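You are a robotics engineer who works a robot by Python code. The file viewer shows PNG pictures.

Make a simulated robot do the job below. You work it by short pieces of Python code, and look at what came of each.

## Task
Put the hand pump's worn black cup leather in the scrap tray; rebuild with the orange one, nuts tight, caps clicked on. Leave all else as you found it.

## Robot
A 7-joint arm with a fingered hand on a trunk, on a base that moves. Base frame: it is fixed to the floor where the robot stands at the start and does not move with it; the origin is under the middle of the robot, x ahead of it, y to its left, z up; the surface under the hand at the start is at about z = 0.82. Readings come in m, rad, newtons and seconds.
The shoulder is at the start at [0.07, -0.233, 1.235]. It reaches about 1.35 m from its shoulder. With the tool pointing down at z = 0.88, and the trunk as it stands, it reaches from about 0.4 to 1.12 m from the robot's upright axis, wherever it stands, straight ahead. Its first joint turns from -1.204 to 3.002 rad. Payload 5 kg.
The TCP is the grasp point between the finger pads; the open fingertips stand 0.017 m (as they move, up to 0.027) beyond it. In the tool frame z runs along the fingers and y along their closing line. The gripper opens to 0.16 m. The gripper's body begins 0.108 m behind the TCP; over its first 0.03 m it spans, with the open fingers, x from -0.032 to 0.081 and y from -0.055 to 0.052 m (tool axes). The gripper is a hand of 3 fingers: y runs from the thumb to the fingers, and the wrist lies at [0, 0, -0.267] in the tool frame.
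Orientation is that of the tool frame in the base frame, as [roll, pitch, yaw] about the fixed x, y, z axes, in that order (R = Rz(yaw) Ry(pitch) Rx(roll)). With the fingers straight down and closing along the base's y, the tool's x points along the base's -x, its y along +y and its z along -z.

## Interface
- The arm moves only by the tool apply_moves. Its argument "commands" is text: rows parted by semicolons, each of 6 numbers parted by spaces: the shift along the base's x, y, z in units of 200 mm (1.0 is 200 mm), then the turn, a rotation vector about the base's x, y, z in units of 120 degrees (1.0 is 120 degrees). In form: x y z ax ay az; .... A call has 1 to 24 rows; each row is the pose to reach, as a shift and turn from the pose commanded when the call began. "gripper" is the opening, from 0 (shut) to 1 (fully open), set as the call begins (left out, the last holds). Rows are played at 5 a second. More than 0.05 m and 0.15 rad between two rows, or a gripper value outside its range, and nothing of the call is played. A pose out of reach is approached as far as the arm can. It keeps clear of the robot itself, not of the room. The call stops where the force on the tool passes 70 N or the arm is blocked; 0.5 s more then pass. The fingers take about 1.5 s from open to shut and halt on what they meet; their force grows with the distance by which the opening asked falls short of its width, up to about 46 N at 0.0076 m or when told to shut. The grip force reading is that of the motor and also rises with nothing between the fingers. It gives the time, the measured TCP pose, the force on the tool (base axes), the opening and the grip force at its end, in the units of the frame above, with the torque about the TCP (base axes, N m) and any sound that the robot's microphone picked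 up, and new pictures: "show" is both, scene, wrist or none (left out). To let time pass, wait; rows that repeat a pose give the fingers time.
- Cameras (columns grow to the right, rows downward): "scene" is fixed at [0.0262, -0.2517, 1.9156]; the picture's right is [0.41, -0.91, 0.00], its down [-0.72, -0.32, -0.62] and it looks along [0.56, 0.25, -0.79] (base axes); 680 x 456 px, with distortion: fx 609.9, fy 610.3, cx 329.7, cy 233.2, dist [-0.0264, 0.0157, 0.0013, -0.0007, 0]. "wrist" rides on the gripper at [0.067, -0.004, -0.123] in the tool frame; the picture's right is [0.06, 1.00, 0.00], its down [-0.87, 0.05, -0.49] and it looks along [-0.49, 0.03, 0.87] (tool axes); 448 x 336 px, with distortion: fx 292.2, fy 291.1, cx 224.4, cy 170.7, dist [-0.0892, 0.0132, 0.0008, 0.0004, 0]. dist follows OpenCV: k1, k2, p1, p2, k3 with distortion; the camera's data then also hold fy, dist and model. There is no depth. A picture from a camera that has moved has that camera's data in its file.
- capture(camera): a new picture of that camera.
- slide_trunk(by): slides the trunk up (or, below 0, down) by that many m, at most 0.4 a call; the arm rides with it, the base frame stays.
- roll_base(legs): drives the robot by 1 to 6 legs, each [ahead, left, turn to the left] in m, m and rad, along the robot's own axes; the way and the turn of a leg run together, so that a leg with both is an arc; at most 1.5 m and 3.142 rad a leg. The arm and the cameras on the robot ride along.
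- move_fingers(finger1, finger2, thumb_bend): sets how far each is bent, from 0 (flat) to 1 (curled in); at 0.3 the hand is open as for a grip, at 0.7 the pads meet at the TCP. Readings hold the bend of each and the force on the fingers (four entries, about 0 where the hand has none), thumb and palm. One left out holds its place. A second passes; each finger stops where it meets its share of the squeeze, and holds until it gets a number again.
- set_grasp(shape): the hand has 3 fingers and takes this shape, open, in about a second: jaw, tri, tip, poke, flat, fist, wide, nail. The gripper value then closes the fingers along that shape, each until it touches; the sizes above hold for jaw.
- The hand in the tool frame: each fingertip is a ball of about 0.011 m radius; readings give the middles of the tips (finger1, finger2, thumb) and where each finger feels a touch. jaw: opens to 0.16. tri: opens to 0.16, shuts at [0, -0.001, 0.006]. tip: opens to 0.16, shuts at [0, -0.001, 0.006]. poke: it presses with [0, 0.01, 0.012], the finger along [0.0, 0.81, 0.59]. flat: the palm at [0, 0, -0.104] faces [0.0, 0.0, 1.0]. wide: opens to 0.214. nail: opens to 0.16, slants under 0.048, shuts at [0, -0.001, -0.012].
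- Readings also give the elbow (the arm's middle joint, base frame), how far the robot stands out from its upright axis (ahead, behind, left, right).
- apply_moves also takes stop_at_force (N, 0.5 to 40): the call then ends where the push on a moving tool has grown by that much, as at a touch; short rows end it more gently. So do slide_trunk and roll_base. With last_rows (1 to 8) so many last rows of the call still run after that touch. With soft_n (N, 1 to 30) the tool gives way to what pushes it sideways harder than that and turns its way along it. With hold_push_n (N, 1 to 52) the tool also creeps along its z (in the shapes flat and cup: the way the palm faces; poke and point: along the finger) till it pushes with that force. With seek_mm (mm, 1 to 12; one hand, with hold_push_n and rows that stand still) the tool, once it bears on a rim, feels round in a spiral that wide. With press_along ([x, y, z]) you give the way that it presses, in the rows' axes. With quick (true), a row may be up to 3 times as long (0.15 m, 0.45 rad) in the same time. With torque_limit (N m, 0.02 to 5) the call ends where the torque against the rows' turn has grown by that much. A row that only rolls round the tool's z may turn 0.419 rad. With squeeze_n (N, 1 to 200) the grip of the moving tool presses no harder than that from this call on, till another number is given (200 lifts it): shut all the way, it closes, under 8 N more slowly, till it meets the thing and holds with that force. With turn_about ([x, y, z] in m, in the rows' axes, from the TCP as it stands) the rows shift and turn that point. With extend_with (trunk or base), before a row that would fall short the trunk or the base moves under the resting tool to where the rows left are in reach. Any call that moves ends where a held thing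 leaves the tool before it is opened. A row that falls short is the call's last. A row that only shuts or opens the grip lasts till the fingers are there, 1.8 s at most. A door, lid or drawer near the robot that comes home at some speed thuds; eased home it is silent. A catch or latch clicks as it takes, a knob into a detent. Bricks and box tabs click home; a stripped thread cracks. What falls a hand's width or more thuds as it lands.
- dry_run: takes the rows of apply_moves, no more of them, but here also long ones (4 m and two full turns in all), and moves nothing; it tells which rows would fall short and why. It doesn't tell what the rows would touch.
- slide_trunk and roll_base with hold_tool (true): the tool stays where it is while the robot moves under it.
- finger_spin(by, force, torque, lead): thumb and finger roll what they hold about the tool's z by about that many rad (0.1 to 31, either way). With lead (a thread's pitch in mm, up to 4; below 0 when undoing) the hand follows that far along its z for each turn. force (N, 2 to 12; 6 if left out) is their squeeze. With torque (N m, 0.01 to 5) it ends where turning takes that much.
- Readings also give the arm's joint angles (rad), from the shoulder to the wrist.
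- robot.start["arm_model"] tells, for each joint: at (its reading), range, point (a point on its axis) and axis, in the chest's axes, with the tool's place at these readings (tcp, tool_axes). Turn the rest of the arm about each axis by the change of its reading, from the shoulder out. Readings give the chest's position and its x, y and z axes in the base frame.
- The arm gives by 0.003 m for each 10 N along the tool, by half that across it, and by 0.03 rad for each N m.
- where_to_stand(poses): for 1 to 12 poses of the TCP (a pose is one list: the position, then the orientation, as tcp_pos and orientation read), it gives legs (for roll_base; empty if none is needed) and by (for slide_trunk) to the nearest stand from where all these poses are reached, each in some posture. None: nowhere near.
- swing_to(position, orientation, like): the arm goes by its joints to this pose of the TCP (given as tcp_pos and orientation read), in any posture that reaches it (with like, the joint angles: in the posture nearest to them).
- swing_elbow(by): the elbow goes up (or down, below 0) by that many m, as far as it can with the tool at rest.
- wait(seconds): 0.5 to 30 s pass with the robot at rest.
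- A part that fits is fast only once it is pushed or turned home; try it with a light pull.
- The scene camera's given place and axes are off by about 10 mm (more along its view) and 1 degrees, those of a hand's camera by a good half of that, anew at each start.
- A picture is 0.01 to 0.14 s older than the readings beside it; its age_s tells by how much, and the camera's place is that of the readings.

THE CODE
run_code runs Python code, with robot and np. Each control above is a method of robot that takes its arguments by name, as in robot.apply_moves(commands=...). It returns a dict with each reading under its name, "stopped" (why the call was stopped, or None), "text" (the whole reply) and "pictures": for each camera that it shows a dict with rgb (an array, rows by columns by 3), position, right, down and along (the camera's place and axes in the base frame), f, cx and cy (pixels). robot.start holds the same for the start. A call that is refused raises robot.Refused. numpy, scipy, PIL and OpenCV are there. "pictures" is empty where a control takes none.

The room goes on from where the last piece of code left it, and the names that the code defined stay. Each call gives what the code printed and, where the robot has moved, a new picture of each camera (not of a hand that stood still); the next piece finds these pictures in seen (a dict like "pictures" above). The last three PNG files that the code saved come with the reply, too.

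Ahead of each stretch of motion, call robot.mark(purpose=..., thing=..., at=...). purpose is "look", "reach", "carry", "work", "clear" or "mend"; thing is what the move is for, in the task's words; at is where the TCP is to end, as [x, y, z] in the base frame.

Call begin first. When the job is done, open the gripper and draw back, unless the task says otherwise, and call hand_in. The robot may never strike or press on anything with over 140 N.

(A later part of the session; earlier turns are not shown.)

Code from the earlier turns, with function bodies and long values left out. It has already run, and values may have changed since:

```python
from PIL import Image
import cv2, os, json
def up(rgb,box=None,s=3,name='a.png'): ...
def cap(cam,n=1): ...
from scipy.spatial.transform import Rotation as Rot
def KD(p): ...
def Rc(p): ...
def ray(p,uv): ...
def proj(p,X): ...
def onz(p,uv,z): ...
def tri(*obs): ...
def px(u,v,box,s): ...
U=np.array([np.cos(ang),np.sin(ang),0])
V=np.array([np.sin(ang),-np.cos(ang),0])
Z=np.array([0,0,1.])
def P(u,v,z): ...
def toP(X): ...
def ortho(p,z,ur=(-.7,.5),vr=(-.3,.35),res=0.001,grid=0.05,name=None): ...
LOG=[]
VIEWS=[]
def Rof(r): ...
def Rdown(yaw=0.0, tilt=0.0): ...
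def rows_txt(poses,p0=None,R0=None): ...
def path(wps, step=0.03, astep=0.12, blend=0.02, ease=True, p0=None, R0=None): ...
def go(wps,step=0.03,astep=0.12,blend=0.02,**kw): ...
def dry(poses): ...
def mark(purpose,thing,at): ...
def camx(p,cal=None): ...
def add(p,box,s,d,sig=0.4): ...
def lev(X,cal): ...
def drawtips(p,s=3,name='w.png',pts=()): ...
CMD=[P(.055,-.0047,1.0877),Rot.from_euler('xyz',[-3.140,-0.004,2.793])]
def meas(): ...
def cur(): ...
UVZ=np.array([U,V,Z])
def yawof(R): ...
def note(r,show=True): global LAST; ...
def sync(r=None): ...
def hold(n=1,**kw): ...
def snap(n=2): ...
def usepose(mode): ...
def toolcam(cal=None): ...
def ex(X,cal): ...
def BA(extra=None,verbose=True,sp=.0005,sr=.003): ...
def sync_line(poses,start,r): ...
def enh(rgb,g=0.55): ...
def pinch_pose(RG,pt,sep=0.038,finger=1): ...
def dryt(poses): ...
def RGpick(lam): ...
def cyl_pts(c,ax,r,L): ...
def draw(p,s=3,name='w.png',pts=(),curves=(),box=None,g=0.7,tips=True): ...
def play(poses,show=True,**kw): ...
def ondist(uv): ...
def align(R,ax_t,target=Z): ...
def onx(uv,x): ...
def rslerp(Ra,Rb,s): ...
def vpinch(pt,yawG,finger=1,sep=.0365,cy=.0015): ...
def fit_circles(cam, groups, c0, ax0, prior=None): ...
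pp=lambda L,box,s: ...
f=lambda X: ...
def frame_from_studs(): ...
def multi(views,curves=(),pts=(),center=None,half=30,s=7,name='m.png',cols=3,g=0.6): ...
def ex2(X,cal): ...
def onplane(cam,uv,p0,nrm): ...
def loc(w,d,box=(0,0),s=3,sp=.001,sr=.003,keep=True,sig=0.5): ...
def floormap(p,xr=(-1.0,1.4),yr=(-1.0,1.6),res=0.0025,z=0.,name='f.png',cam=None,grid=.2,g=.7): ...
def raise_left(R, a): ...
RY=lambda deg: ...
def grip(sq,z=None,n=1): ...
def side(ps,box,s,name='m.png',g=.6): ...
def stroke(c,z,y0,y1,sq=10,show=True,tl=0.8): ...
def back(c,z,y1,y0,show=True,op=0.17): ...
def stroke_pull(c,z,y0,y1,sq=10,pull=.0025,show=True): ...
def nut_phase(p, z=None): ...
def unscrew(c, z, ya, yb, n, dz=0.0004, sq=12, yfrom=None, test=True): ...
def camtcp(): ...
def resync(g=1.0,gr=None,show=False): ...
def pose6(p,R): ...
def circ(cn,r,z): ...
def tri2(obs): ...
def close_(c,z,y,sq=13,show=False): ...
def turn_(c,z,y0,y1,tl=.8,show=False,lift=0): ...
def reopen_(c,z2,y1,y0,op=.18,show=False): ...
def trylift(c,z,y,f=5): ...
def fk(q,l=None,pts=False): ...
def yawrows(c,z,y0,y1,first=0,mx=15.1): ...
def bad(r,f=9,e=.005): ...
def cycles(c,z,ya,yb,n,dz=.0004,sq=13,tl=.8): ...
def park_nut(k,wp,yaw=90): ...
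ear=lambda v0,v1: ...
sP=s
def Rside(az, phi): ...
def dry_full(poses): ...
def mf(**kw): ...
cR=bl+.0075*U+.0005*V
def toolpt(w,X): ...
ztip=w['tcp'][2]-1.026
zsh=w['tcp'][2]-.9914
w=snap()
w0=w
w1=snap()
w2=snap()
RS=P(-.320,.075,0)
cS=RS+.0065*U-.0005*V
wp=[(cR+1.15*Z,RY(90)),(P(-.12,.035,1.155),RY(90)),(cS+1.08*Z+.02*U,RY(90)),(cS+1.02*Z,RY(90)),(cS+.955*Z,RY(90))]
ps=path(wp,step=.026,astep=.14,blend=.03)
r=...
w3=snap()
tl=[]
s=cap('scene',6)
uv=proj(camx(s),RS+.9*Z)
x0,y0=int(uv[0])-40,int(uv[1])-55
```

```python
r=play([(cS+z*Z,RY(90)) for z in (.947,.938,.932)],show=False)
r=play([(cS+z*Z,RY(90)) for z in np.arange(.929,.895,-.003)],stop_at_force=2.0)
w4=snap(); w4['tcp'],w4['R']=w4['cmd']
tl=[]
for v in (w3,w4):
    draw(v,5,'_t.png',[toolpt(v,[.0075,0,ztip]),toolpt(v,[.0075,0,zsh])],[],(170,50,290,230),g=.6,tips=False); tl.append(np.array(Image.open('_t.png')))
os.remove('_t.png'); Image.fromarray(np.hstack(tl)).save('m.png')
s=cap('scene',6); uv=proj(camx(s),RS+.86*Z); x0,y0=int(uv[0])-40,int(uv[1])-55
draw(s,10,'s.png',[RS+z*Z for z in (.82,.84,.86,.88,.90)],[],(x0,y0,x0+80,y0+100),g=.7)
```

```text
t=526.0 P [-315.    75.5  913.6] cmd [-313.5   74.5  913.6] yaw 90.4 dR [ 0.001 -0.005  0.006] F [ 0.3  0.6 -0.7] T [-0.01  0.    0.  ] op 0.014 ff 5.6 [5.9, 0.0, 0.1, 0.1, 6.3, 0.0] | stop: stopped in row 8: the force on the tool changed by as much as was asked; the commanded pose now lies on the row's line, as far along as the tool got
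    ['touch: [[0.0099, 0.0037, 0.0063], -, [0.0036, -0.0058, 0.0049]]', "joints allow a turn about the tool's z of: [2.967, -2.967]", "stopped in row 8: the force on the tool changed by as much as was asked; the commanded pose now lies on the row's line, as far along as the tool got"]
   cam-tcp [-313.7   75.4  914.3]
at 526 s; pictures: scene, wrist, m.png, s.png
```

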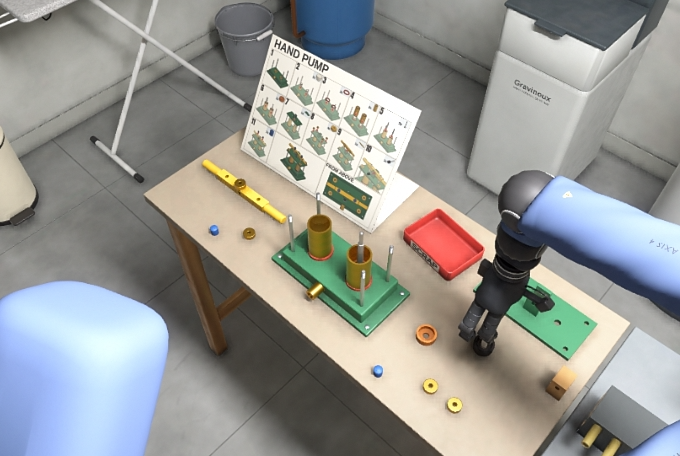

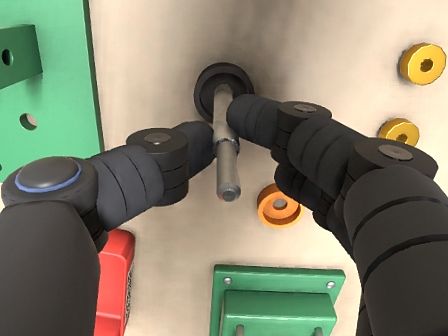

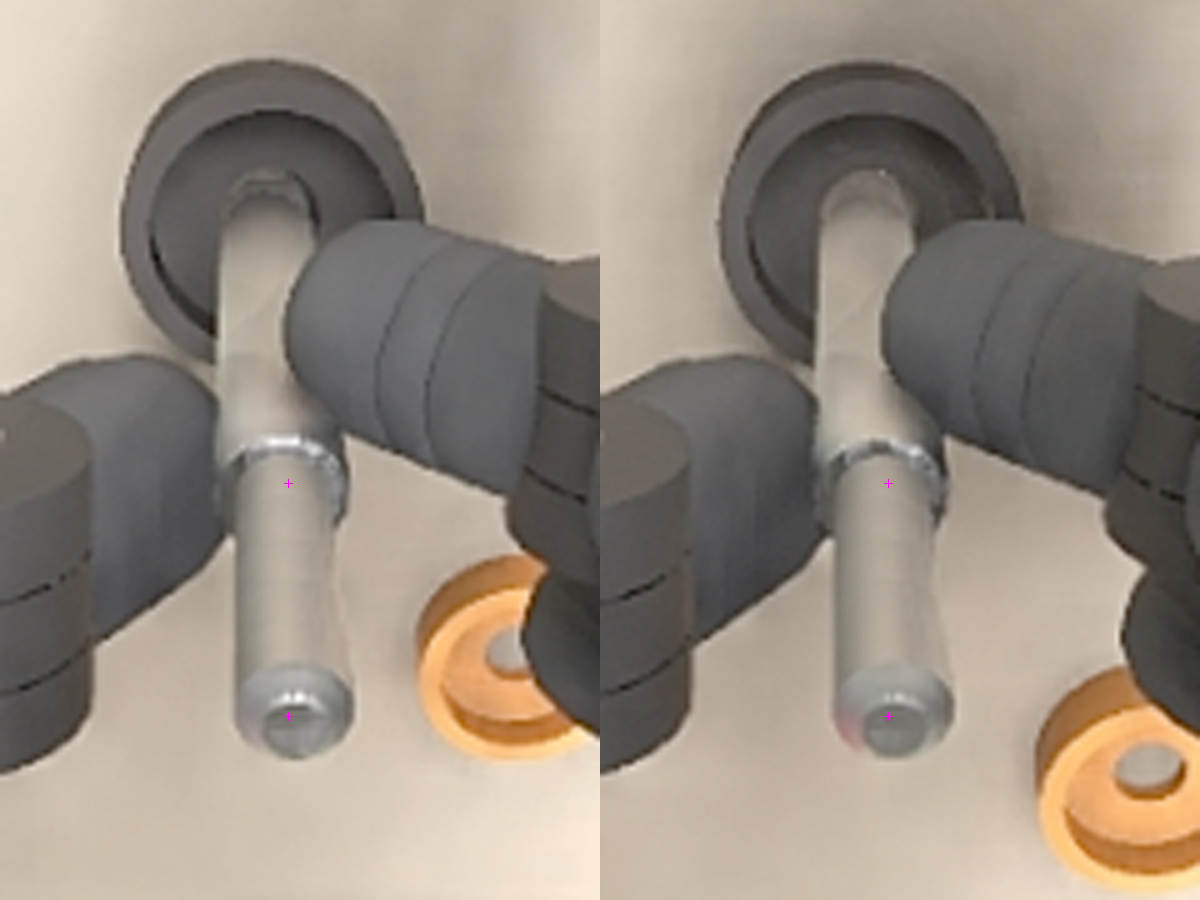

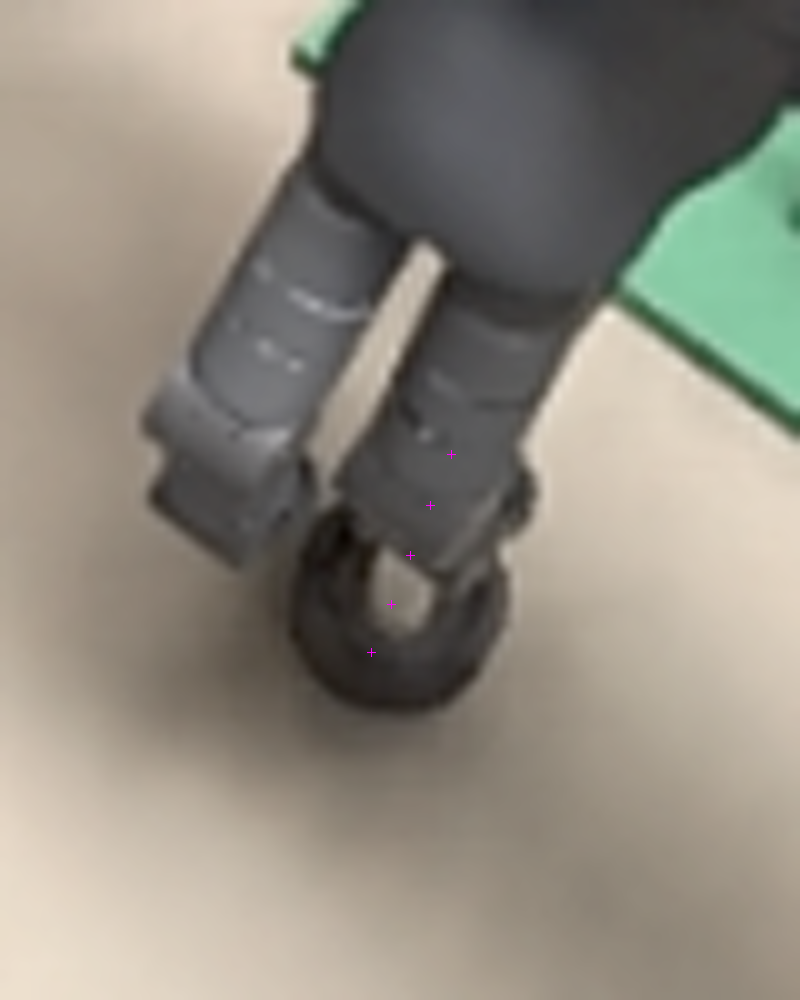

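```python
o,d=ray(camx(sP),(405.4,125.1))
for z in (.95,1.0,1.03,1.06,1.1): print(z,(toP(onz(camx(sP),(405.4,125.1),z))*1000).round())
print((toP(onz(camx(sP),(371,233),.82))*1000).round(), (toP(onz(camx(sP),(240,152),.82))*1000).round())
Xs=onz(camx(sP),(405.4,125.1),1.05)
for i,v in enumerate(VIEWS):
    cx=camx(v); dd=Xs-cx['position']; L=np.linalg.norm(dd)
    if (dd/L)@cx['along']>np.cos(np.radians(50)):
        print(i,round(L,3),proj(cx,Xs).round())
# many scene frames for a cleaner drawing
s=cap('scene',24); up(enh(s['rgb'],2.5),(392,112,418,138),36,'a.png')
```

```text
0.95 [125. 363. 950.]
1.0 [  93.  317. 1000.]
1.03 [  74.  289. 1030.]
1.06 [  54.  261. 1060.]
1.1 [  28.  224. 1100.]
[ 34. 147. 820.] [453. 114. 820.]
0 0.456 [148. 321.]
1 0.374 [214. 360.]
2 0.347 [212. 405.]
3 0.342 [214. 416.]
4 0.342 [214. 415.]
5 0.347 [214. 401.]
8 0.55 [ 65. 373.]
9 0.541 [ 64. 363.]
10 0.361 [323. 388.]
11 0.351 [ -5. 340.]
13 0.38 [136. 426.]
14 0.376 [133. 452.]
25 0.301 [254. 424.]
26 0.293 [256. 470.]
at 526 s; pictures: a.png
```

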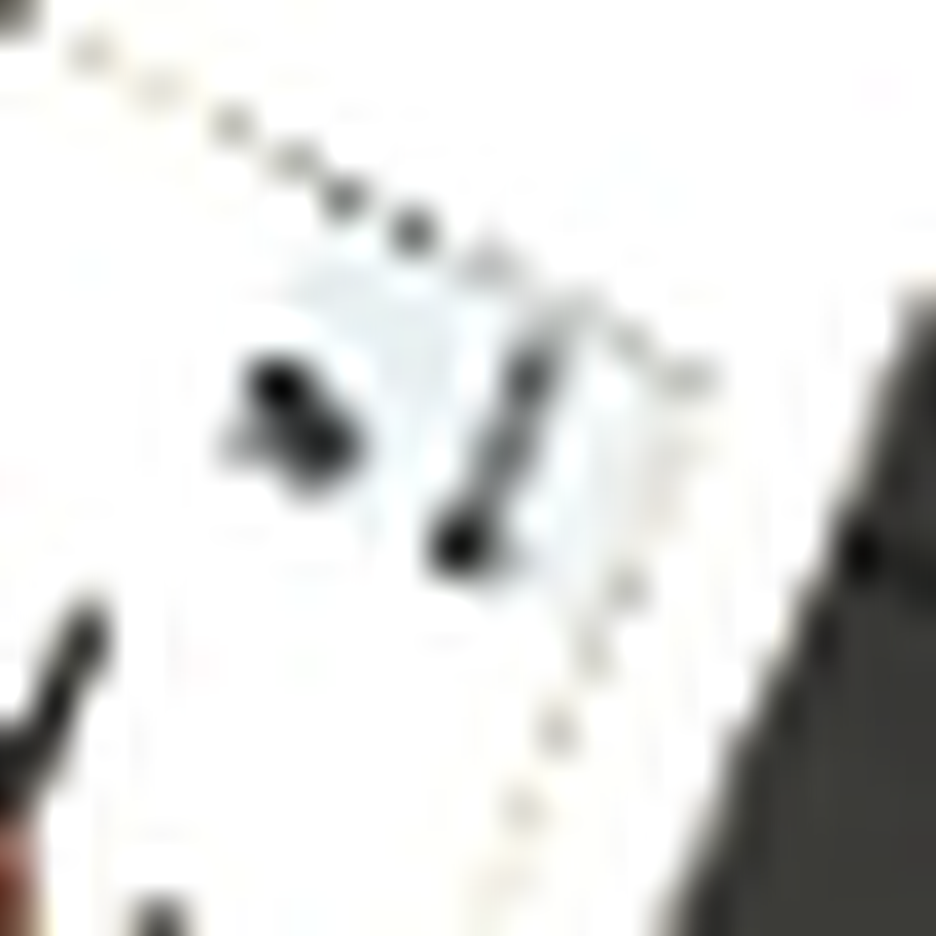

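```python
mark('clear','piston rod with the black cup leather',cS+.99*Z)
r=play([(cS+.9128*Z+.0008*V,RY(90))],show=False)
r=mf(finger1=.66,thumb_bend=.655)
w5=snap(); w5['tcp'],w5['R']=w5['cmd']
tl=[]
for v in (w4,w5):
    draw(v,5,'_t.png',[toolpt(v,[.0075,0,ztip]),toolpt(v,[.0075,0,zsh])],[],(170,50,290,230),g=.6,tips=False); tl.append(np.array(Image.open('_t.png')))
os.remove('_t.png'); Image.fromarray(np.hstack(tl)).save('m.png')
```

```text
t=527.7 P [-313.3   75.6  912.5] cmd [-313.5   75.3  912.8] yaw 90.4 dR [ 0.001 -0.005  0.006] F [0.4 0.3 0.2] T [ 0.04  0.02 -0.02] op 0.029 ff 0.2 [0.0, 0.1, 0.1, 0.0, 0.0, 0.0] | stop: None
    ['mean force: [0.16, -0.27, 0.16]']
    bend [0.66, 0.57, 0.65] tips [[14.8, 19.1, 6.5], [-15.0, 37.0, 5.5], [-0.1, -21.9, 5.1]]
   cam-tcp [-311.3   76.6  913.9]
at 528 s; pictures: scene, wrist, m.png
```

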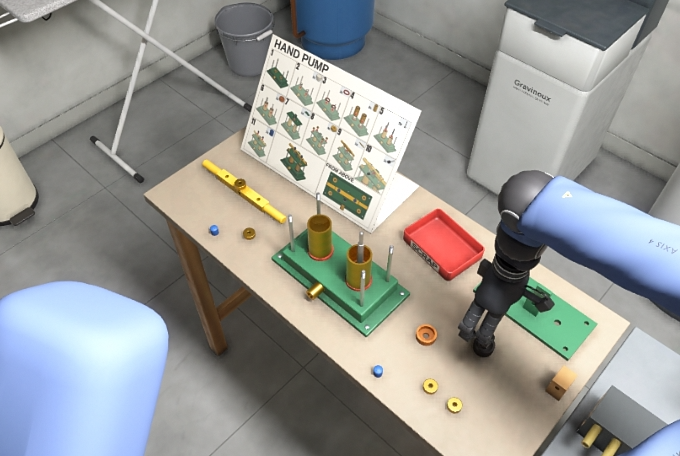

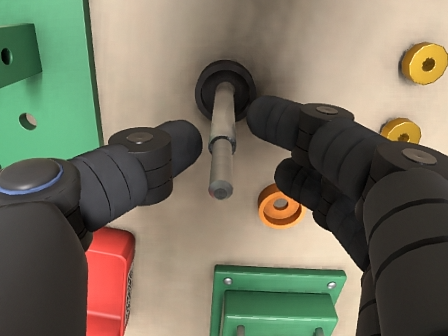

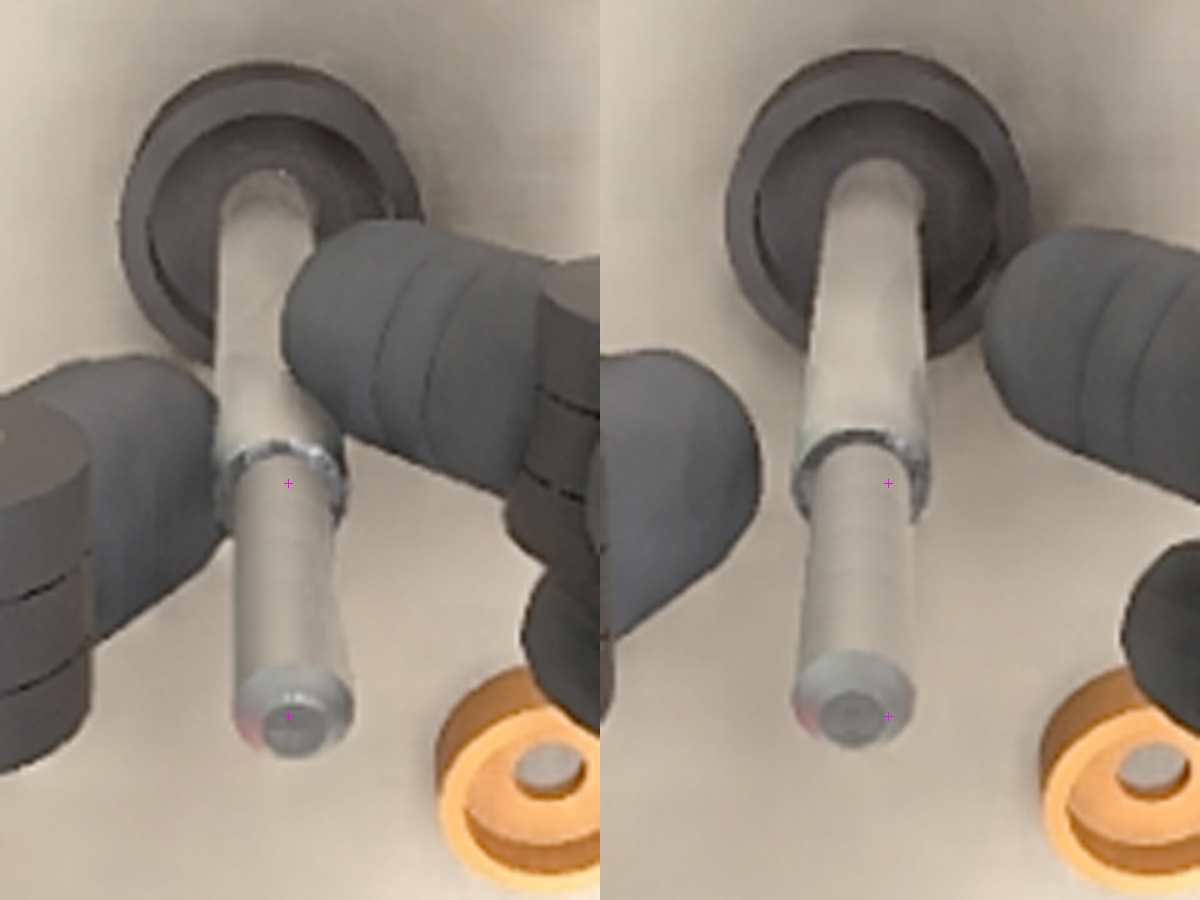

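```python
RS=P(-.3212,.0773,0)
cO=P(-.2205,.0201,0)
cv=[circ(RS,.0195,.8445),circ(RS,.0155,.8445),circ(RS,.0195,.8305),circ(RS,.006,.924),circ(RS,.004,.956),circ(cO,.0195,.834),circ(cO,.0155,.834),circ(cO,.0195,.820),circ(cO,.007,.824)]
draw(w5,7,'a.png',[RS+.9585*Z],cv,(180,50,320,240),g=.6,tips=False)
B=np.array([[l['bend'][0],l['fingertips'][0][1],l['fingertips'][0][2],l['bend'][2],l['fingertips'][2][1],l['fingertips'][2][2]] for l in LOG if max(l['finger forces'])<.3 and l.get('shape')in('tip','jaw',None,'fingers')or False])
print(len(B),set(l.get('shape') for l in LOG))
B=np.array([[l['bend'][0],l['fingertips'][0][1],l['fingertips'][0][2],l['bend'][2],l['fingertips'][2][1],l['fingertips'][2][2]] for l in LOG if max(l['finger forces'])<.3])
for b in np.unique(B[:,0]): m=B[:,0]==b; print('f',b,m.sum(),(B[m,1:3].mean(0)*1000).round(1),end=' | ')
print()
for b in np.unique(B[:,3]): m=B[:,3]==b; print('t',b,m.sum(),(B[m,4:6].mean(0)*1000).round(1),end=' | ')
print()
lp=np.array([15,55,0])/np.hypot(15,55); PCt=np.array([.0075,0,.0055])
def lean(yaw,th): return RY(yaw)*Rot.from_rotvec(lp*np.radians(th))
R=lean(75,32); print('up in tool',R.inv().apply(Z),'z axis',UVZ@R.apply([0,0,1]))
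```

```text
127 {'fingers', 'tip'}
f 0.3 3 [90.6  6.3] | f 0.55 2 [40.   7.1] | f 0.56 2 [38.9  6.9] | f 0.6 5 [30.2  6.4] | f 0.61 1 [29.   4.6] | f 0.62 35 [26.5  6.4] | f 0.63 68 [24.6  6.2] | f 0.64 6 [23.3  6. ] | f 0.65 2 [20.5  5.4] | f 0.66 2 [18.9  6.4] | f 0.74 1 [0.3 2.3] | 
t 0.3 3 [-91.8   4.9] | t 0.55 2 [-41.1   4.7] | t 0.56 2 [-40.7   4.9] | t 0.58 1 [-35.1   3.6] | t 0.6 6 [-31.1   4.5] | t 0.61 1 [-27.1   5. ] | t 0.62 44 [-27.5   4.8] | t 0.63 53 [-26.    4.9] | t 0.64 4 [-25.1   5.4] | t 0.65 1 [-21.9   5.1] | t 0.66 3 [-20.3   4.8] | t 0.68 4 [-16.7   5.4] | t 0.7 2 [-11.   5.] | t 0.71 1 [-3.4  2.4] | 
up in tool [ 0.5112 -0.1394 -0.848 ] z axis [-0.5299  0.0024 -0.848 ]
at 528 s; pictures: a.png
```

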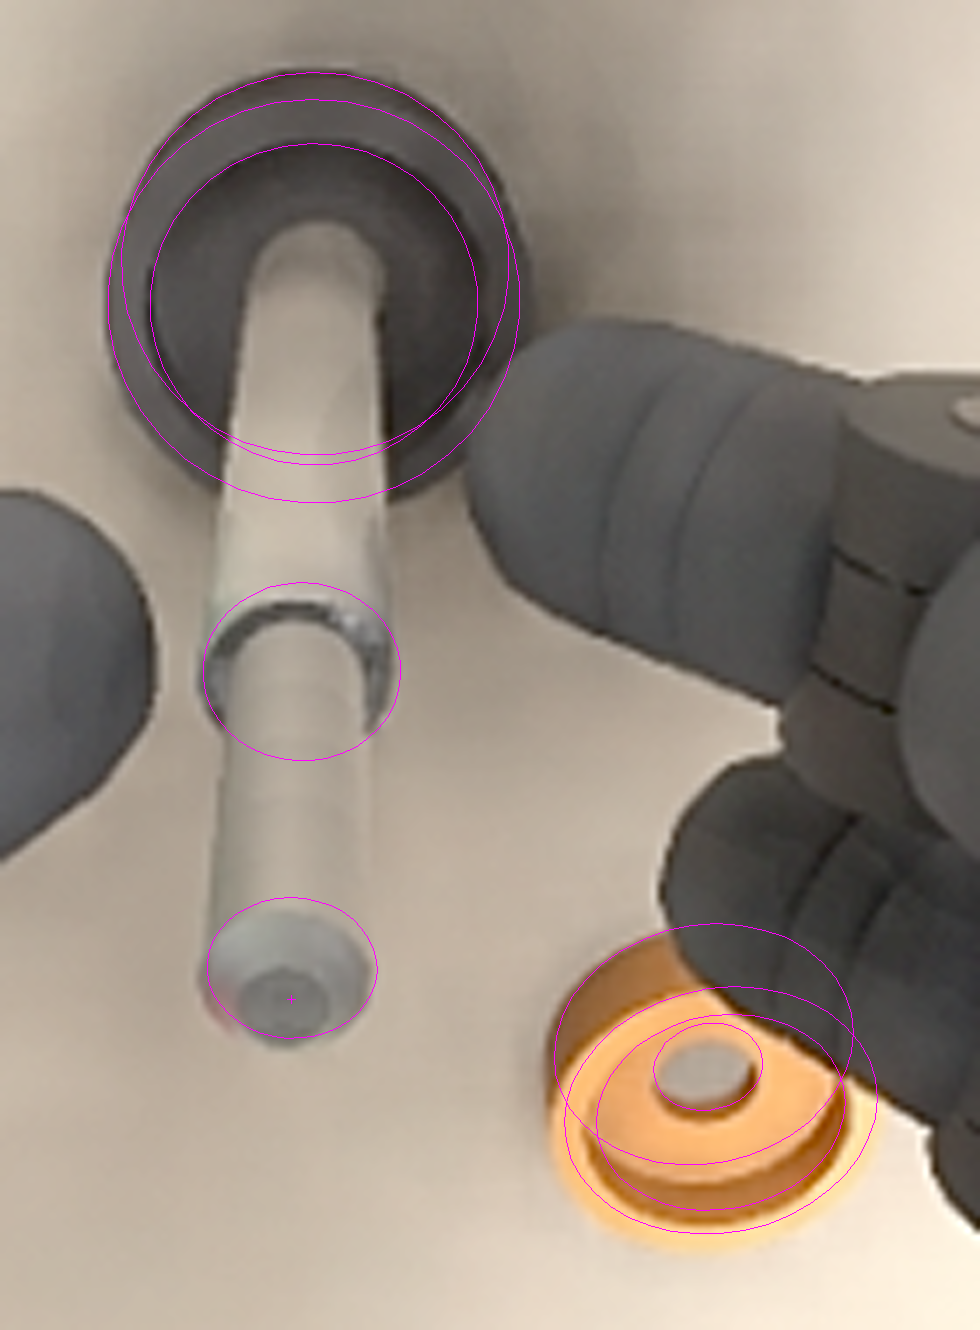

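```python
def lean(yaw,th): return RY(yaw)*Rot.from_rotvec(-lp*np.radians(th))
def pz(c,z,R): return (c+z*Z-R.apply(PCt),R)
RS=P(-.3210,.0772,0)
z0=CMD[0][2]-.0055
cur_c=(CMD[0]+CMD[1].apply(PCt))*[1,1,0]
ps=[]
for k in (.1,.28,.46,.64,.8,.92,1.):
    R=lean(90-8*k,32*k); ps.append(pz(cur_c+(RS-cur_c)*min(1,k*3),z0+(.858-z0)*k,R))
fin=pz(RS,.838,lean(82,32))
for p,R in ps+[fin]:
    print((toP(p)*1000).round(1),'tip in tool',(R.inv().apply(RS+.9585*Z-p)*1000).round(),'cam',(toP(p+R.apply([.081,0,-.108]))*1000).round())
print(dry_full(ps+[fin,pz(RS,.99,lean(82,32)),(P(-.12,.23,.95),RY(90)),(P(-.11,.235,.85),RY(90))]))
```

```text
[-313.8   76.1  908.3] tip in tool [  4.  -1. -51.] cam [-401.   76. 1012.]
[-314.4   77.4  900.1] tip in tool [ -2.   2. -59.] cam [-411.   78.  995.]
[-315.1   78.   891.8] tip in tool [-11.   5. -66.] cam [-420.   78.  976.]
[-315.9   78.3  883.4] tip in tool [-20.   8. -72.] cam [-429.   77.  957.]
[-316.6   78.5  875.9] tip in tool [-30.  10. -76.] cam [-436.   75.  940.]
[-317.2   78.7  870.3] tip in tool [-38.  12. -79.] cam [-440.   74.  926.]
[-317.6   78.8  866.5] tip in tool [-44.  14. -80.] cam [-443.   73.  917.]
[-317.6   78.8  846.5] tip in tool [-54.  17. -97.] cam [-443.   73.  897.]
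every row is in reach
at 528 s; pictures: scene, wrist
```

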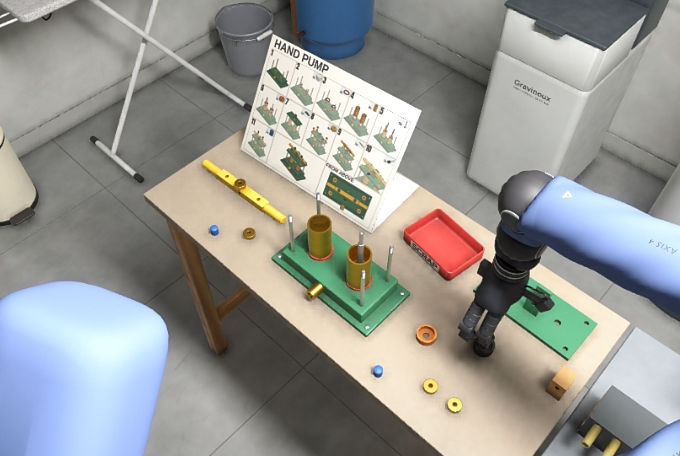

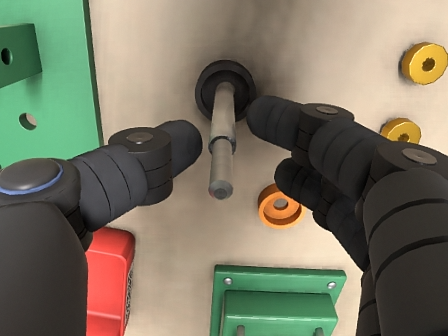

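```python
mark('reach','black cup leather',fin[0])
r=play(ps,gripper=.375)
w=snap(); w['tcp'],w['R']=w['cmd']; w6=w
cv=[circ(RS,.020,.8445),circ(RS,.016,.8445),circ(RS,.020,.8305),circ(RS,.006,.924),circ(RS,.004,.956)]
draw(w,3,'w.png',[RS+.9585*Z],cv,g=.6)
```

```text
t=529.5 P [-317.9   78.7  866.1] cmd [-317.6   78.8  866.5] yaw 79.5 dR [-0.    -0.002  0.   ] F [ 0.2 -0.2 -0.6] T [ 0.02 -0.01  0.04] op 0.0595 ff 0.0 [0.0, 0.0, 0.0, 0.0, 0.0, 0.0] | stop: None
    ["joints allow a turn about the tool's z of: [3.142, -2.793]"]
   cam-tcp [-318.5   80.3  868.8]
at 530 s; pictures: scene, wrist, w.png
```

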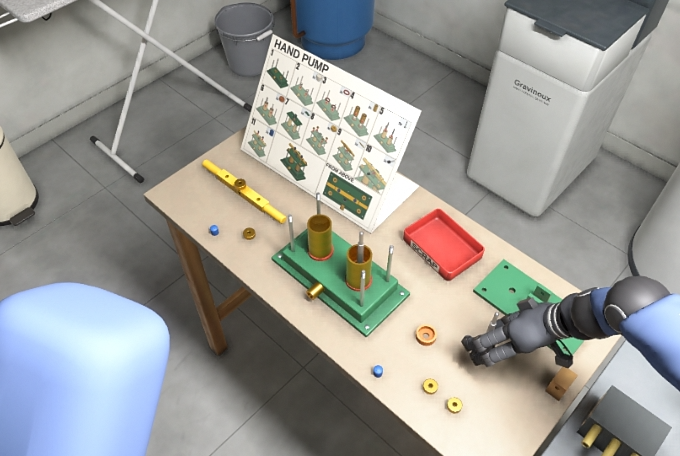

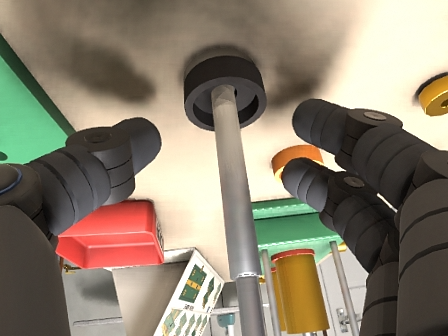

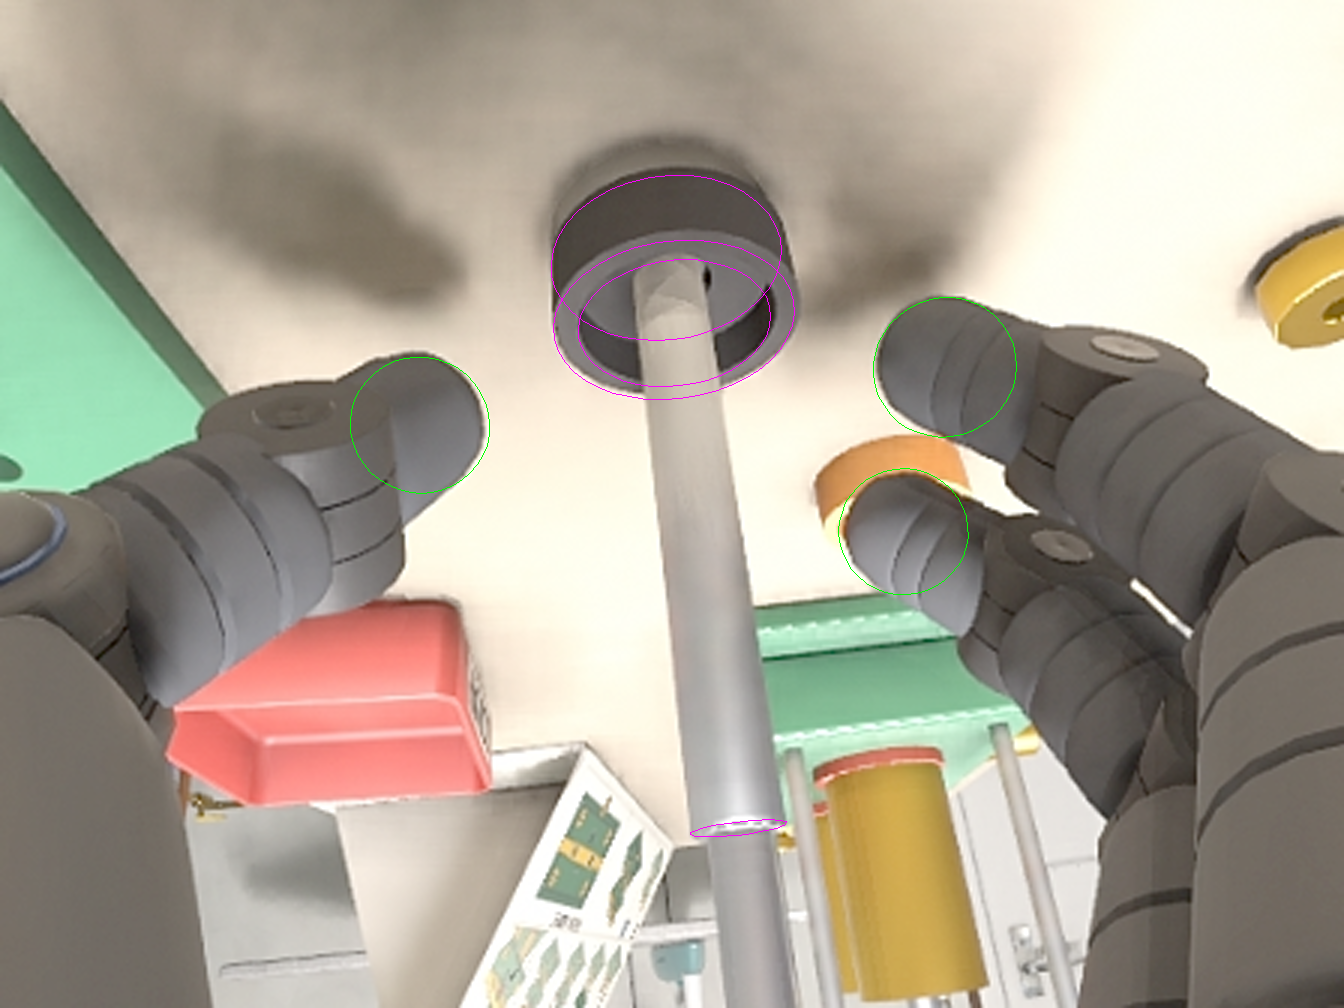

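```python
RL=lean(82,32)
r=play([pz(RS,z,RL) for z in (.850,.842,.838,.837)])
w=snap(); w['tcp'],w['R']=w['cmd']; w7=w
cv=[circ(RS,.020,.843),circ(RS,.016,.843),circ(RS,.020,.829)]
draw(w,5,'w.png',[toolpt(w,PCt)],cv,(100,70,350,220),g=.6)
```

```text
t=530.8 P [-316.5   77.9  845. ] cmd [-317.6   78.8  845.5] yaw 79.5 dR [-0.002 -0.     0.   ] F [ 0.2 -0.1  1.6] T [-0.08  0.06  0.03] op 0.0595 ff 0.0 [0.0, 0.1, 0.0, 0.1, 1.8, 0.0] | stop: None
    ['touch: [-, -, [0.0068, -0.0464, 0.0174]]', "joints allow a turn about the tool's z of: [3.142, -2.793]"]
   cam-tcp [-316.7   79.9  846.6]
at 531 s; pictures: scene, wrist, w.png
```

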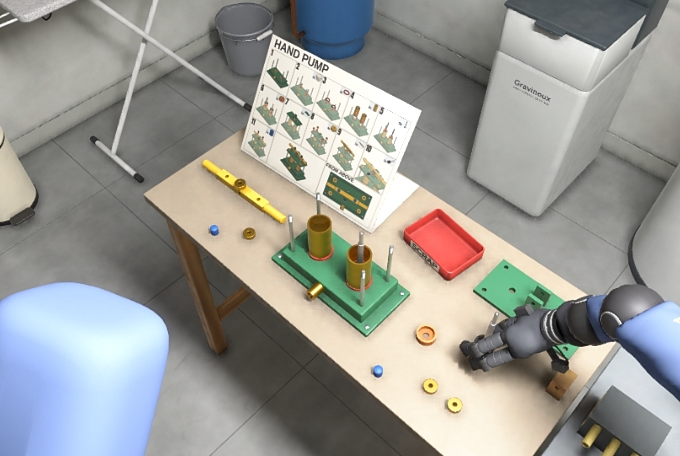

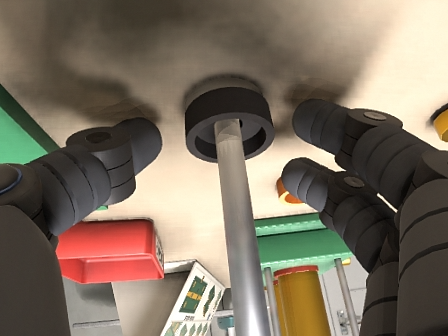

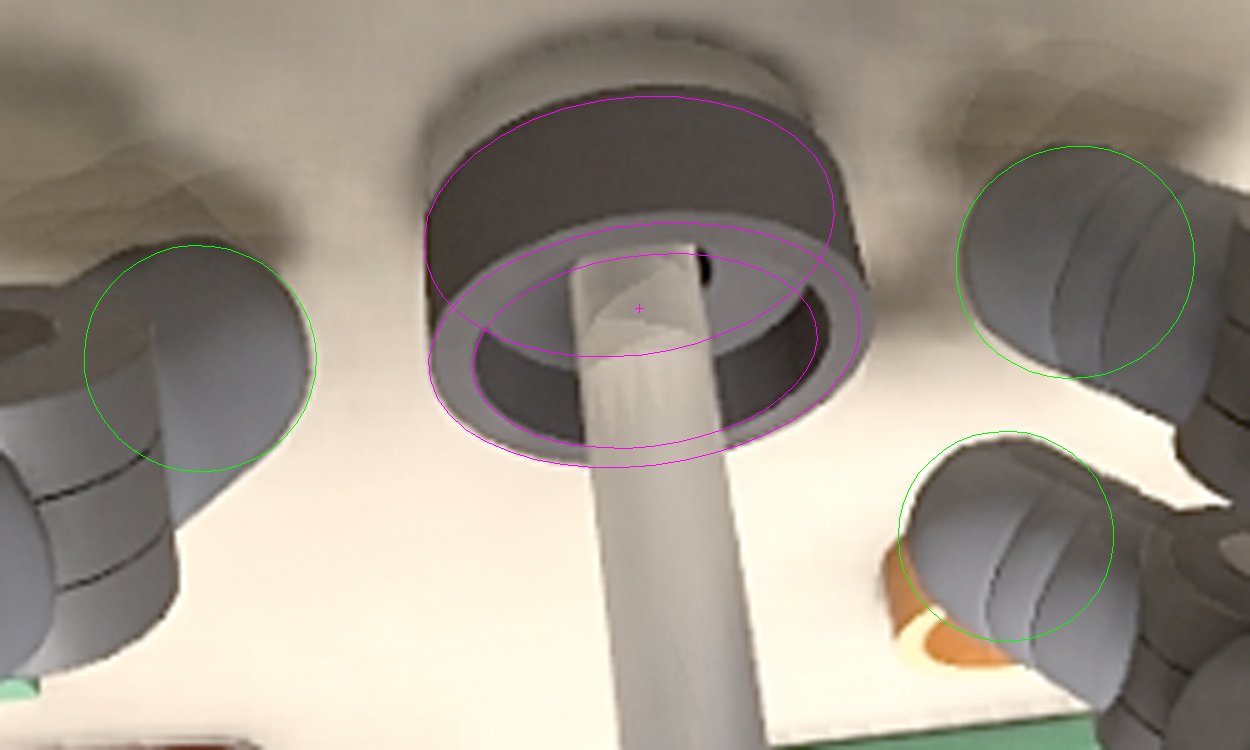

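```python
r=mf(finger1=.617,thumb_bend=.624)
w=snap(); w['tcp'],w['R']=w['cmd']; w8=w
draw(w,5,'w.png',[toolpt(w,PCt)],cv,(100,70,350,220),g=.6)
```

```text
t=532.0 P [-316.6   77.7  844.5] cmd [-317.6   78.8  845.5] yaw 79.4 dR [ 0.001 -0.002 -0.   ] F [-0.5 -0.8  0. ] T [-0.04 -0.02  0.05] op 0.042 ff 5.9 [6.2, 0.0, 0.1, 0.0, 6.2, 0.0] | stop: None
    ['mean force: [0.26, -0.09, 0.43]', 'touch: [[0.0134, 0.0209, 0.0068], -, [0.0025, -0.0165, 0.0044]]']
    bend [0.61, 0.55, 0.64] tips [[14.8, 28.8, 5.3], [-15.6, 39.8, 6.0], [0.4, -26.4, 5.4]]
   cam-tcp [-316.9   79.8  846.2]
at 532 s; pictures: scene, wrist, w.png
```

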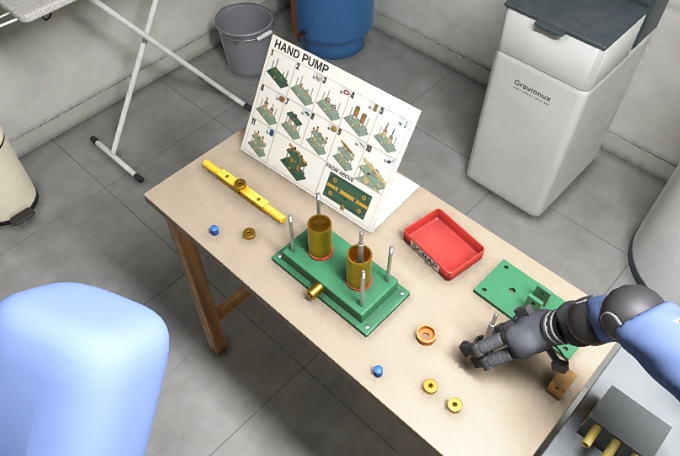

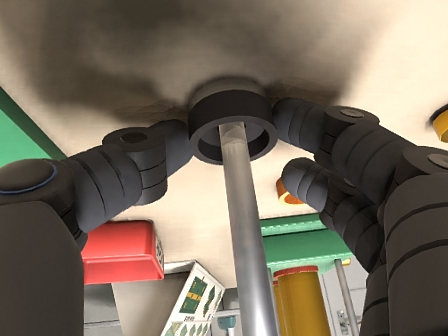

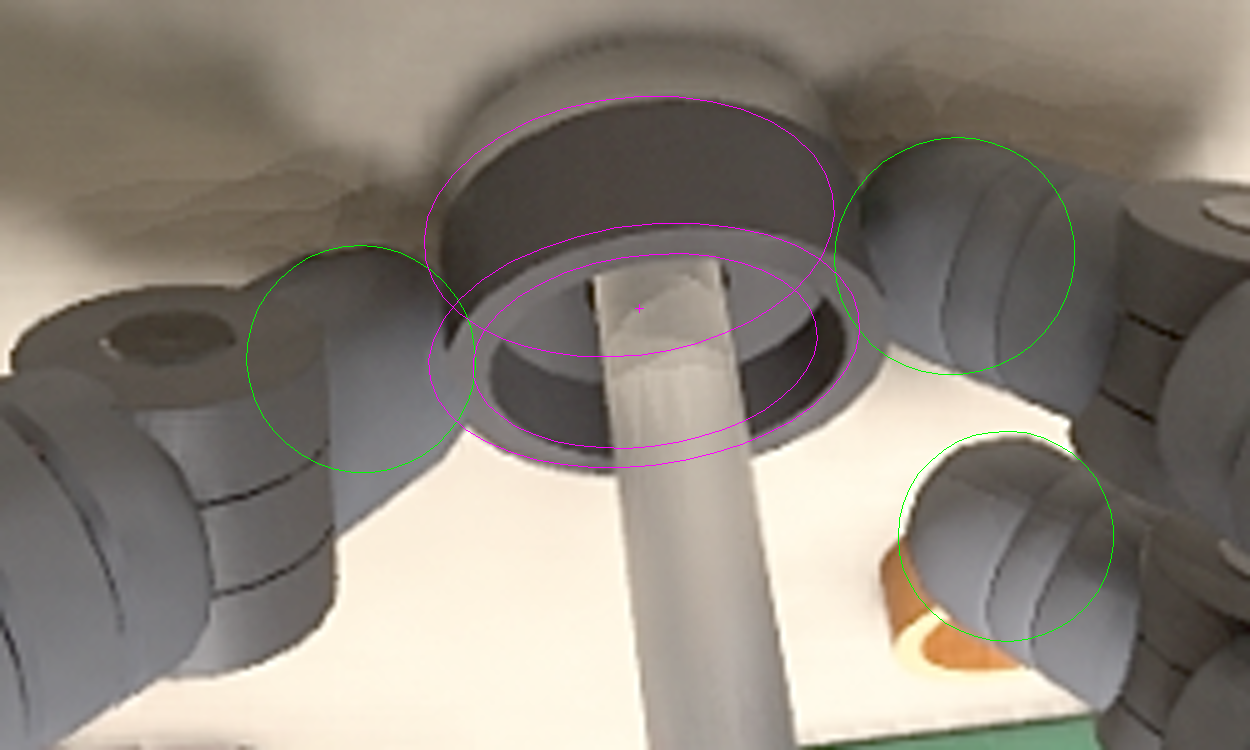

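```python
mark('carry','black cup leather',pz(RS,.985,RL)[0])
r=play([pz(RS,z,RL) for z in (.840,.846,.853,.858)])
w=snap(); w['tcp'],w['R']=w['cmd']; w9=w
draw(w,5,'w.png',[toolpt(w,PCt)],[circ(RS,.018,.829)],(100,30,350,220),g=.6)
```

```text
t=533.2 P [-315.9   79.7  865.6] cmd [-317.6   78.8  866.5] yaw 79.4 dR [ 0.001 -0.001 -0.   ] F [-0.5  0.4  1. ] T [ 0.01 -0.04  0.03] op 0.0417 ff 7.2 [6.8, 0.0, 0.0, 0.1, 6.9, 0.0] | stop: None
    ['touch: [[0.013, 0.0205, 0.0055], -, [0.0034, -0.0174, 0.0056]]', "joints allow a turn about the tool's z of: [3.142, -2.793]"]
   cam-tcp [-316.7   79.8  866.4]
at 533 s; pictures: scene, wrist, w.png
```

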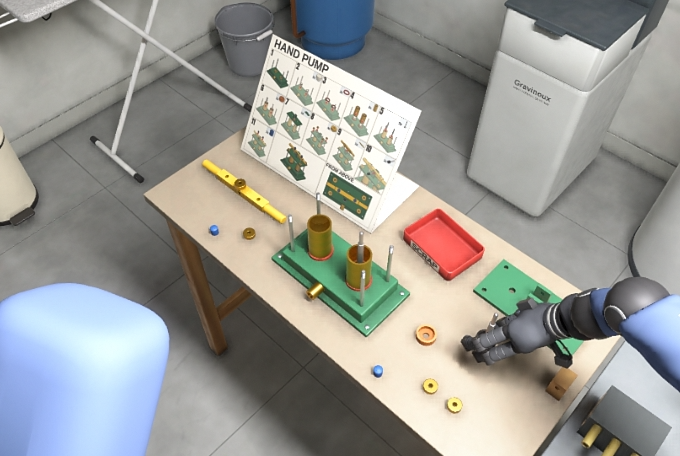

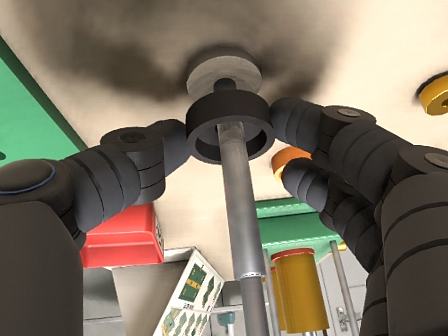

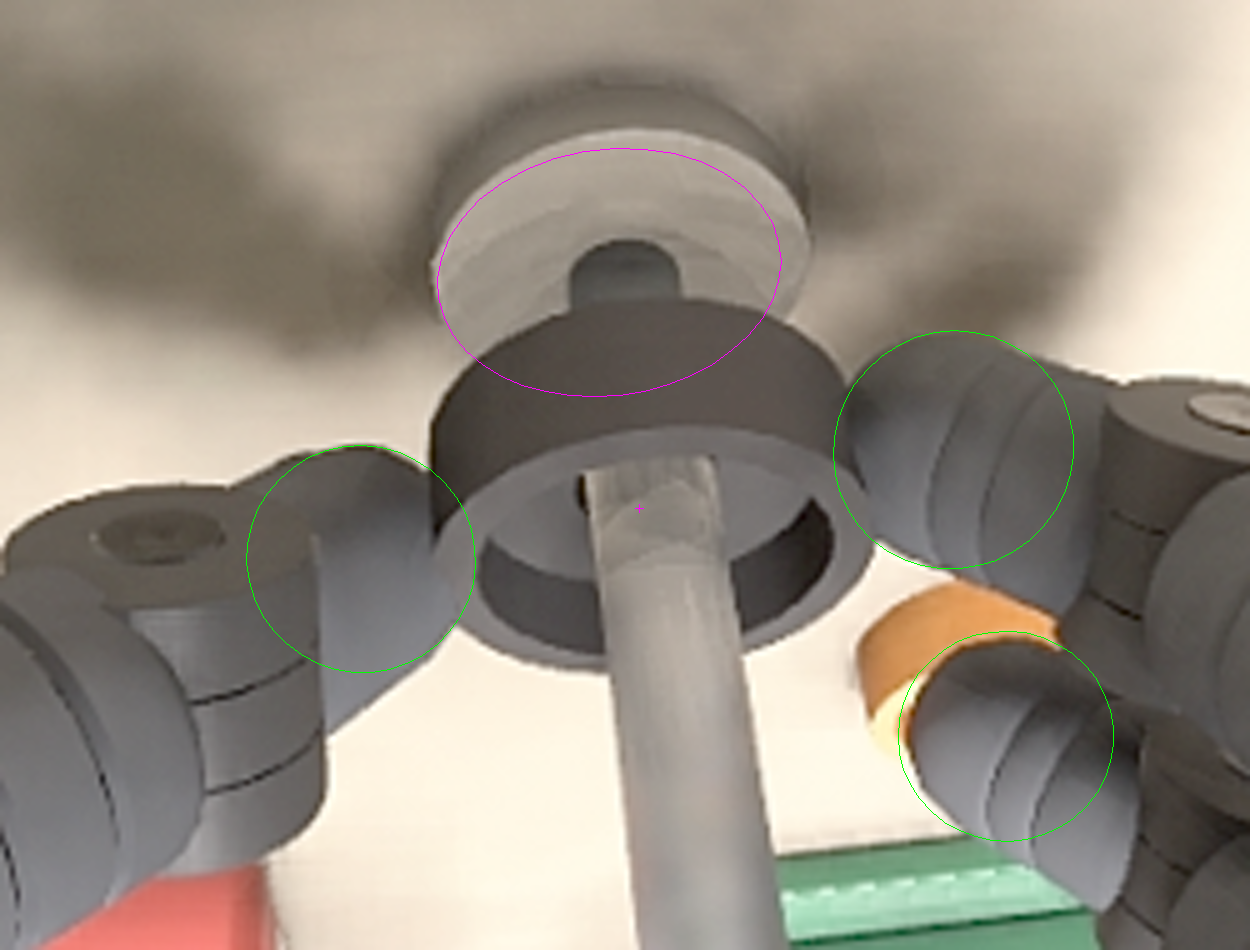

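```python
TR=P(-.108,.228,0)
up_=[pz(RS,z,RL) for z in (.866,.880,.896,.912,.928,.944,.960,.976)]
wp=[pz(RS,1.0,RL),pz(P(-.22,.16,0),.985,RL),pz(TR,.92,RL),pz(TR,.846,RL)]
ps=up_+path(wp,step=.028,astep=.14,blend=.015,p0=up_[-1][0],R0=RL)
print(len(ps),dry_full(ps[::2]+[ps[-1]]))
mark('carry','black cup leather',ps[-1][0])
r=play(ps)
w=snap(); w['tcp'],w['R']=w['cmd']
s=cap('scene',4); up(enh(s['rgb'],.8),(390,180,560,370),5,'s.png')
```

```text
23 every row is in reach
t=538.3 P [-103.5  229.6  853.5] cmd [-104.6  229.6  854.5] yaw 79.5 dR [-0.002  0.001  0.   ] F [ 0.1 -0.4  0.5] T [-0.01  0.01  0.02] op 0.0431 ff 3.0 [2.5, 0.0, 0.1, 0.0, 3.2, 0.0] | stop: None
    ['touch: [[0.0129, 0.0238, 0.0068], -, [0.0032, -0.0144, 0.0055]]', "joints allow a turn about the tool's z of: [3.316, -3.142]"]
   cam-tcp [-102.5  230.7  855.5]
at 538 s; pictures: scene, wrist, s.png
```

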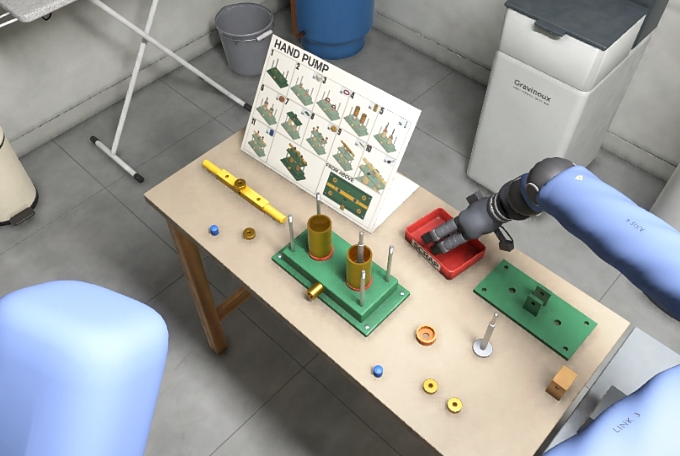

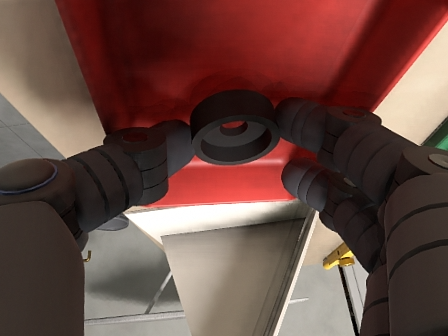

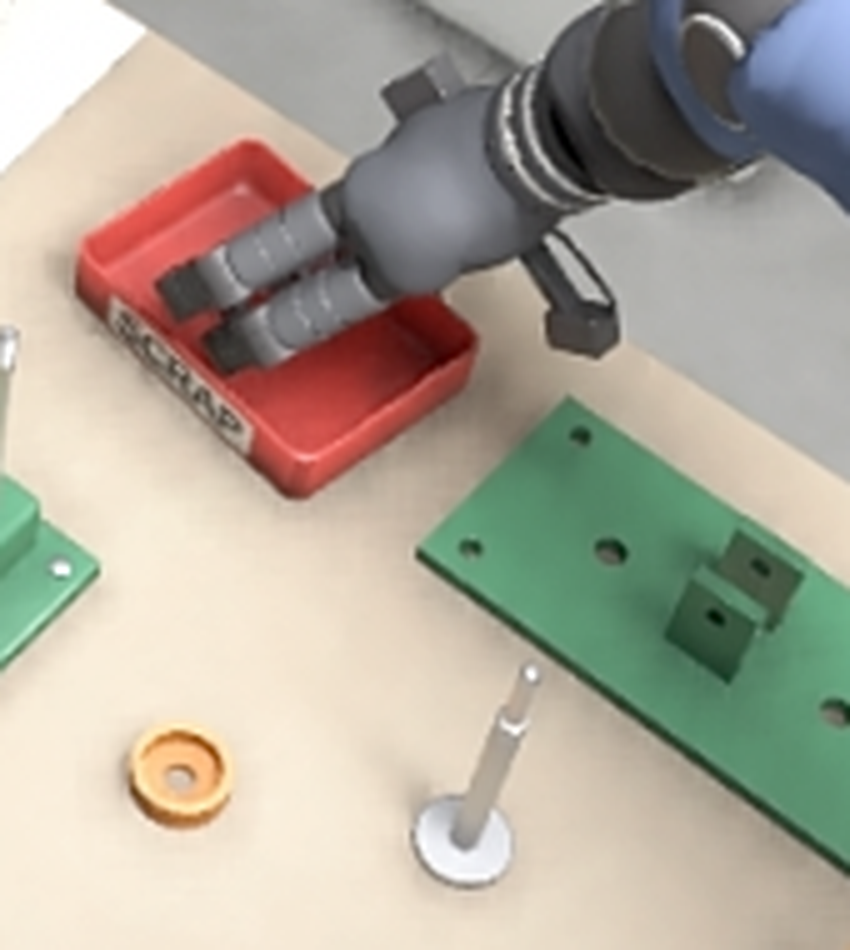

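```python
mark('clear','black cup leather',pz(TR,.93,RL)[0])
r=play([pz(TR,.8435,RL)],show=False)
r=mf(finger1=.582,thumb_bend=.585)
cO=P(-.2200,.0208,0)
wp=[pz(TR,.90,RL),(P(-.16,.13,.96),lean(86,12)),(cO+.92*Z+.005*V,RY(90)),(cO+.868*Z,RY(90))]
ps=path(wp,step=.035,astep=.14,blend=.02)
print(len(ps),dry_full(ps))
for p,R in ps: print((toP(p)*1000).round(),(toP(p+R.apply([.081,0,-.108]))*1000).round(),end='\n')
```

```text
t=540.3 P [-104.   231.   857.5] cmd [-104.6  229.6  852. ] yaw 79.8 dR [-0.006 -0.002  0.003] F [-1.9 -0.2 17.4] T [-0.19 -0.18  0.09] op 0.0572 ff 16.4 [15.5, 0.0, 0.0, 0.0, 17.1, 0.0] | stop: None
    ['mean force: [-1.74, 0.47, 11.34]', 'touch: [[0.0182, 0.0478, 0.0011], -, [0.0041, -0.0577, -0.0062]]']
    bend [0.61, 0.55, 0.53] tips [[14.9, 28.5, 6.7], [-15.6, 39.8, 6.0], [0.2, -41.9, 2.8]]
12 every row is in reach
[-105.  230.  870.] [-230.  224.  921.]
[-106.  227.  903.] [-231.  221.  953.]
[-119.  203.  922.] [-239.  199.  983.]
[-134.  177.  936.] [-248.  174. 1008.]
[-149.  150.  949.] [-256.  148. 1031.]
[-164.  122.  956.] [-264.  121. 1047.]
[-180.   95.  946.] [-275.   94. 1043.]
[-196.   67.  936.] [-286.   67. 1037.]
[-212.   40.  925.] [-296.   40. 1031.]
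[-220.   24.  900.] [-301.   24. 1008.]
[-220.   22.  878.] [-301.   22.  986.]
[-220.   21.  868.] [-301.   21.  976.]
at 540 s; pictures: scene, wrist
```

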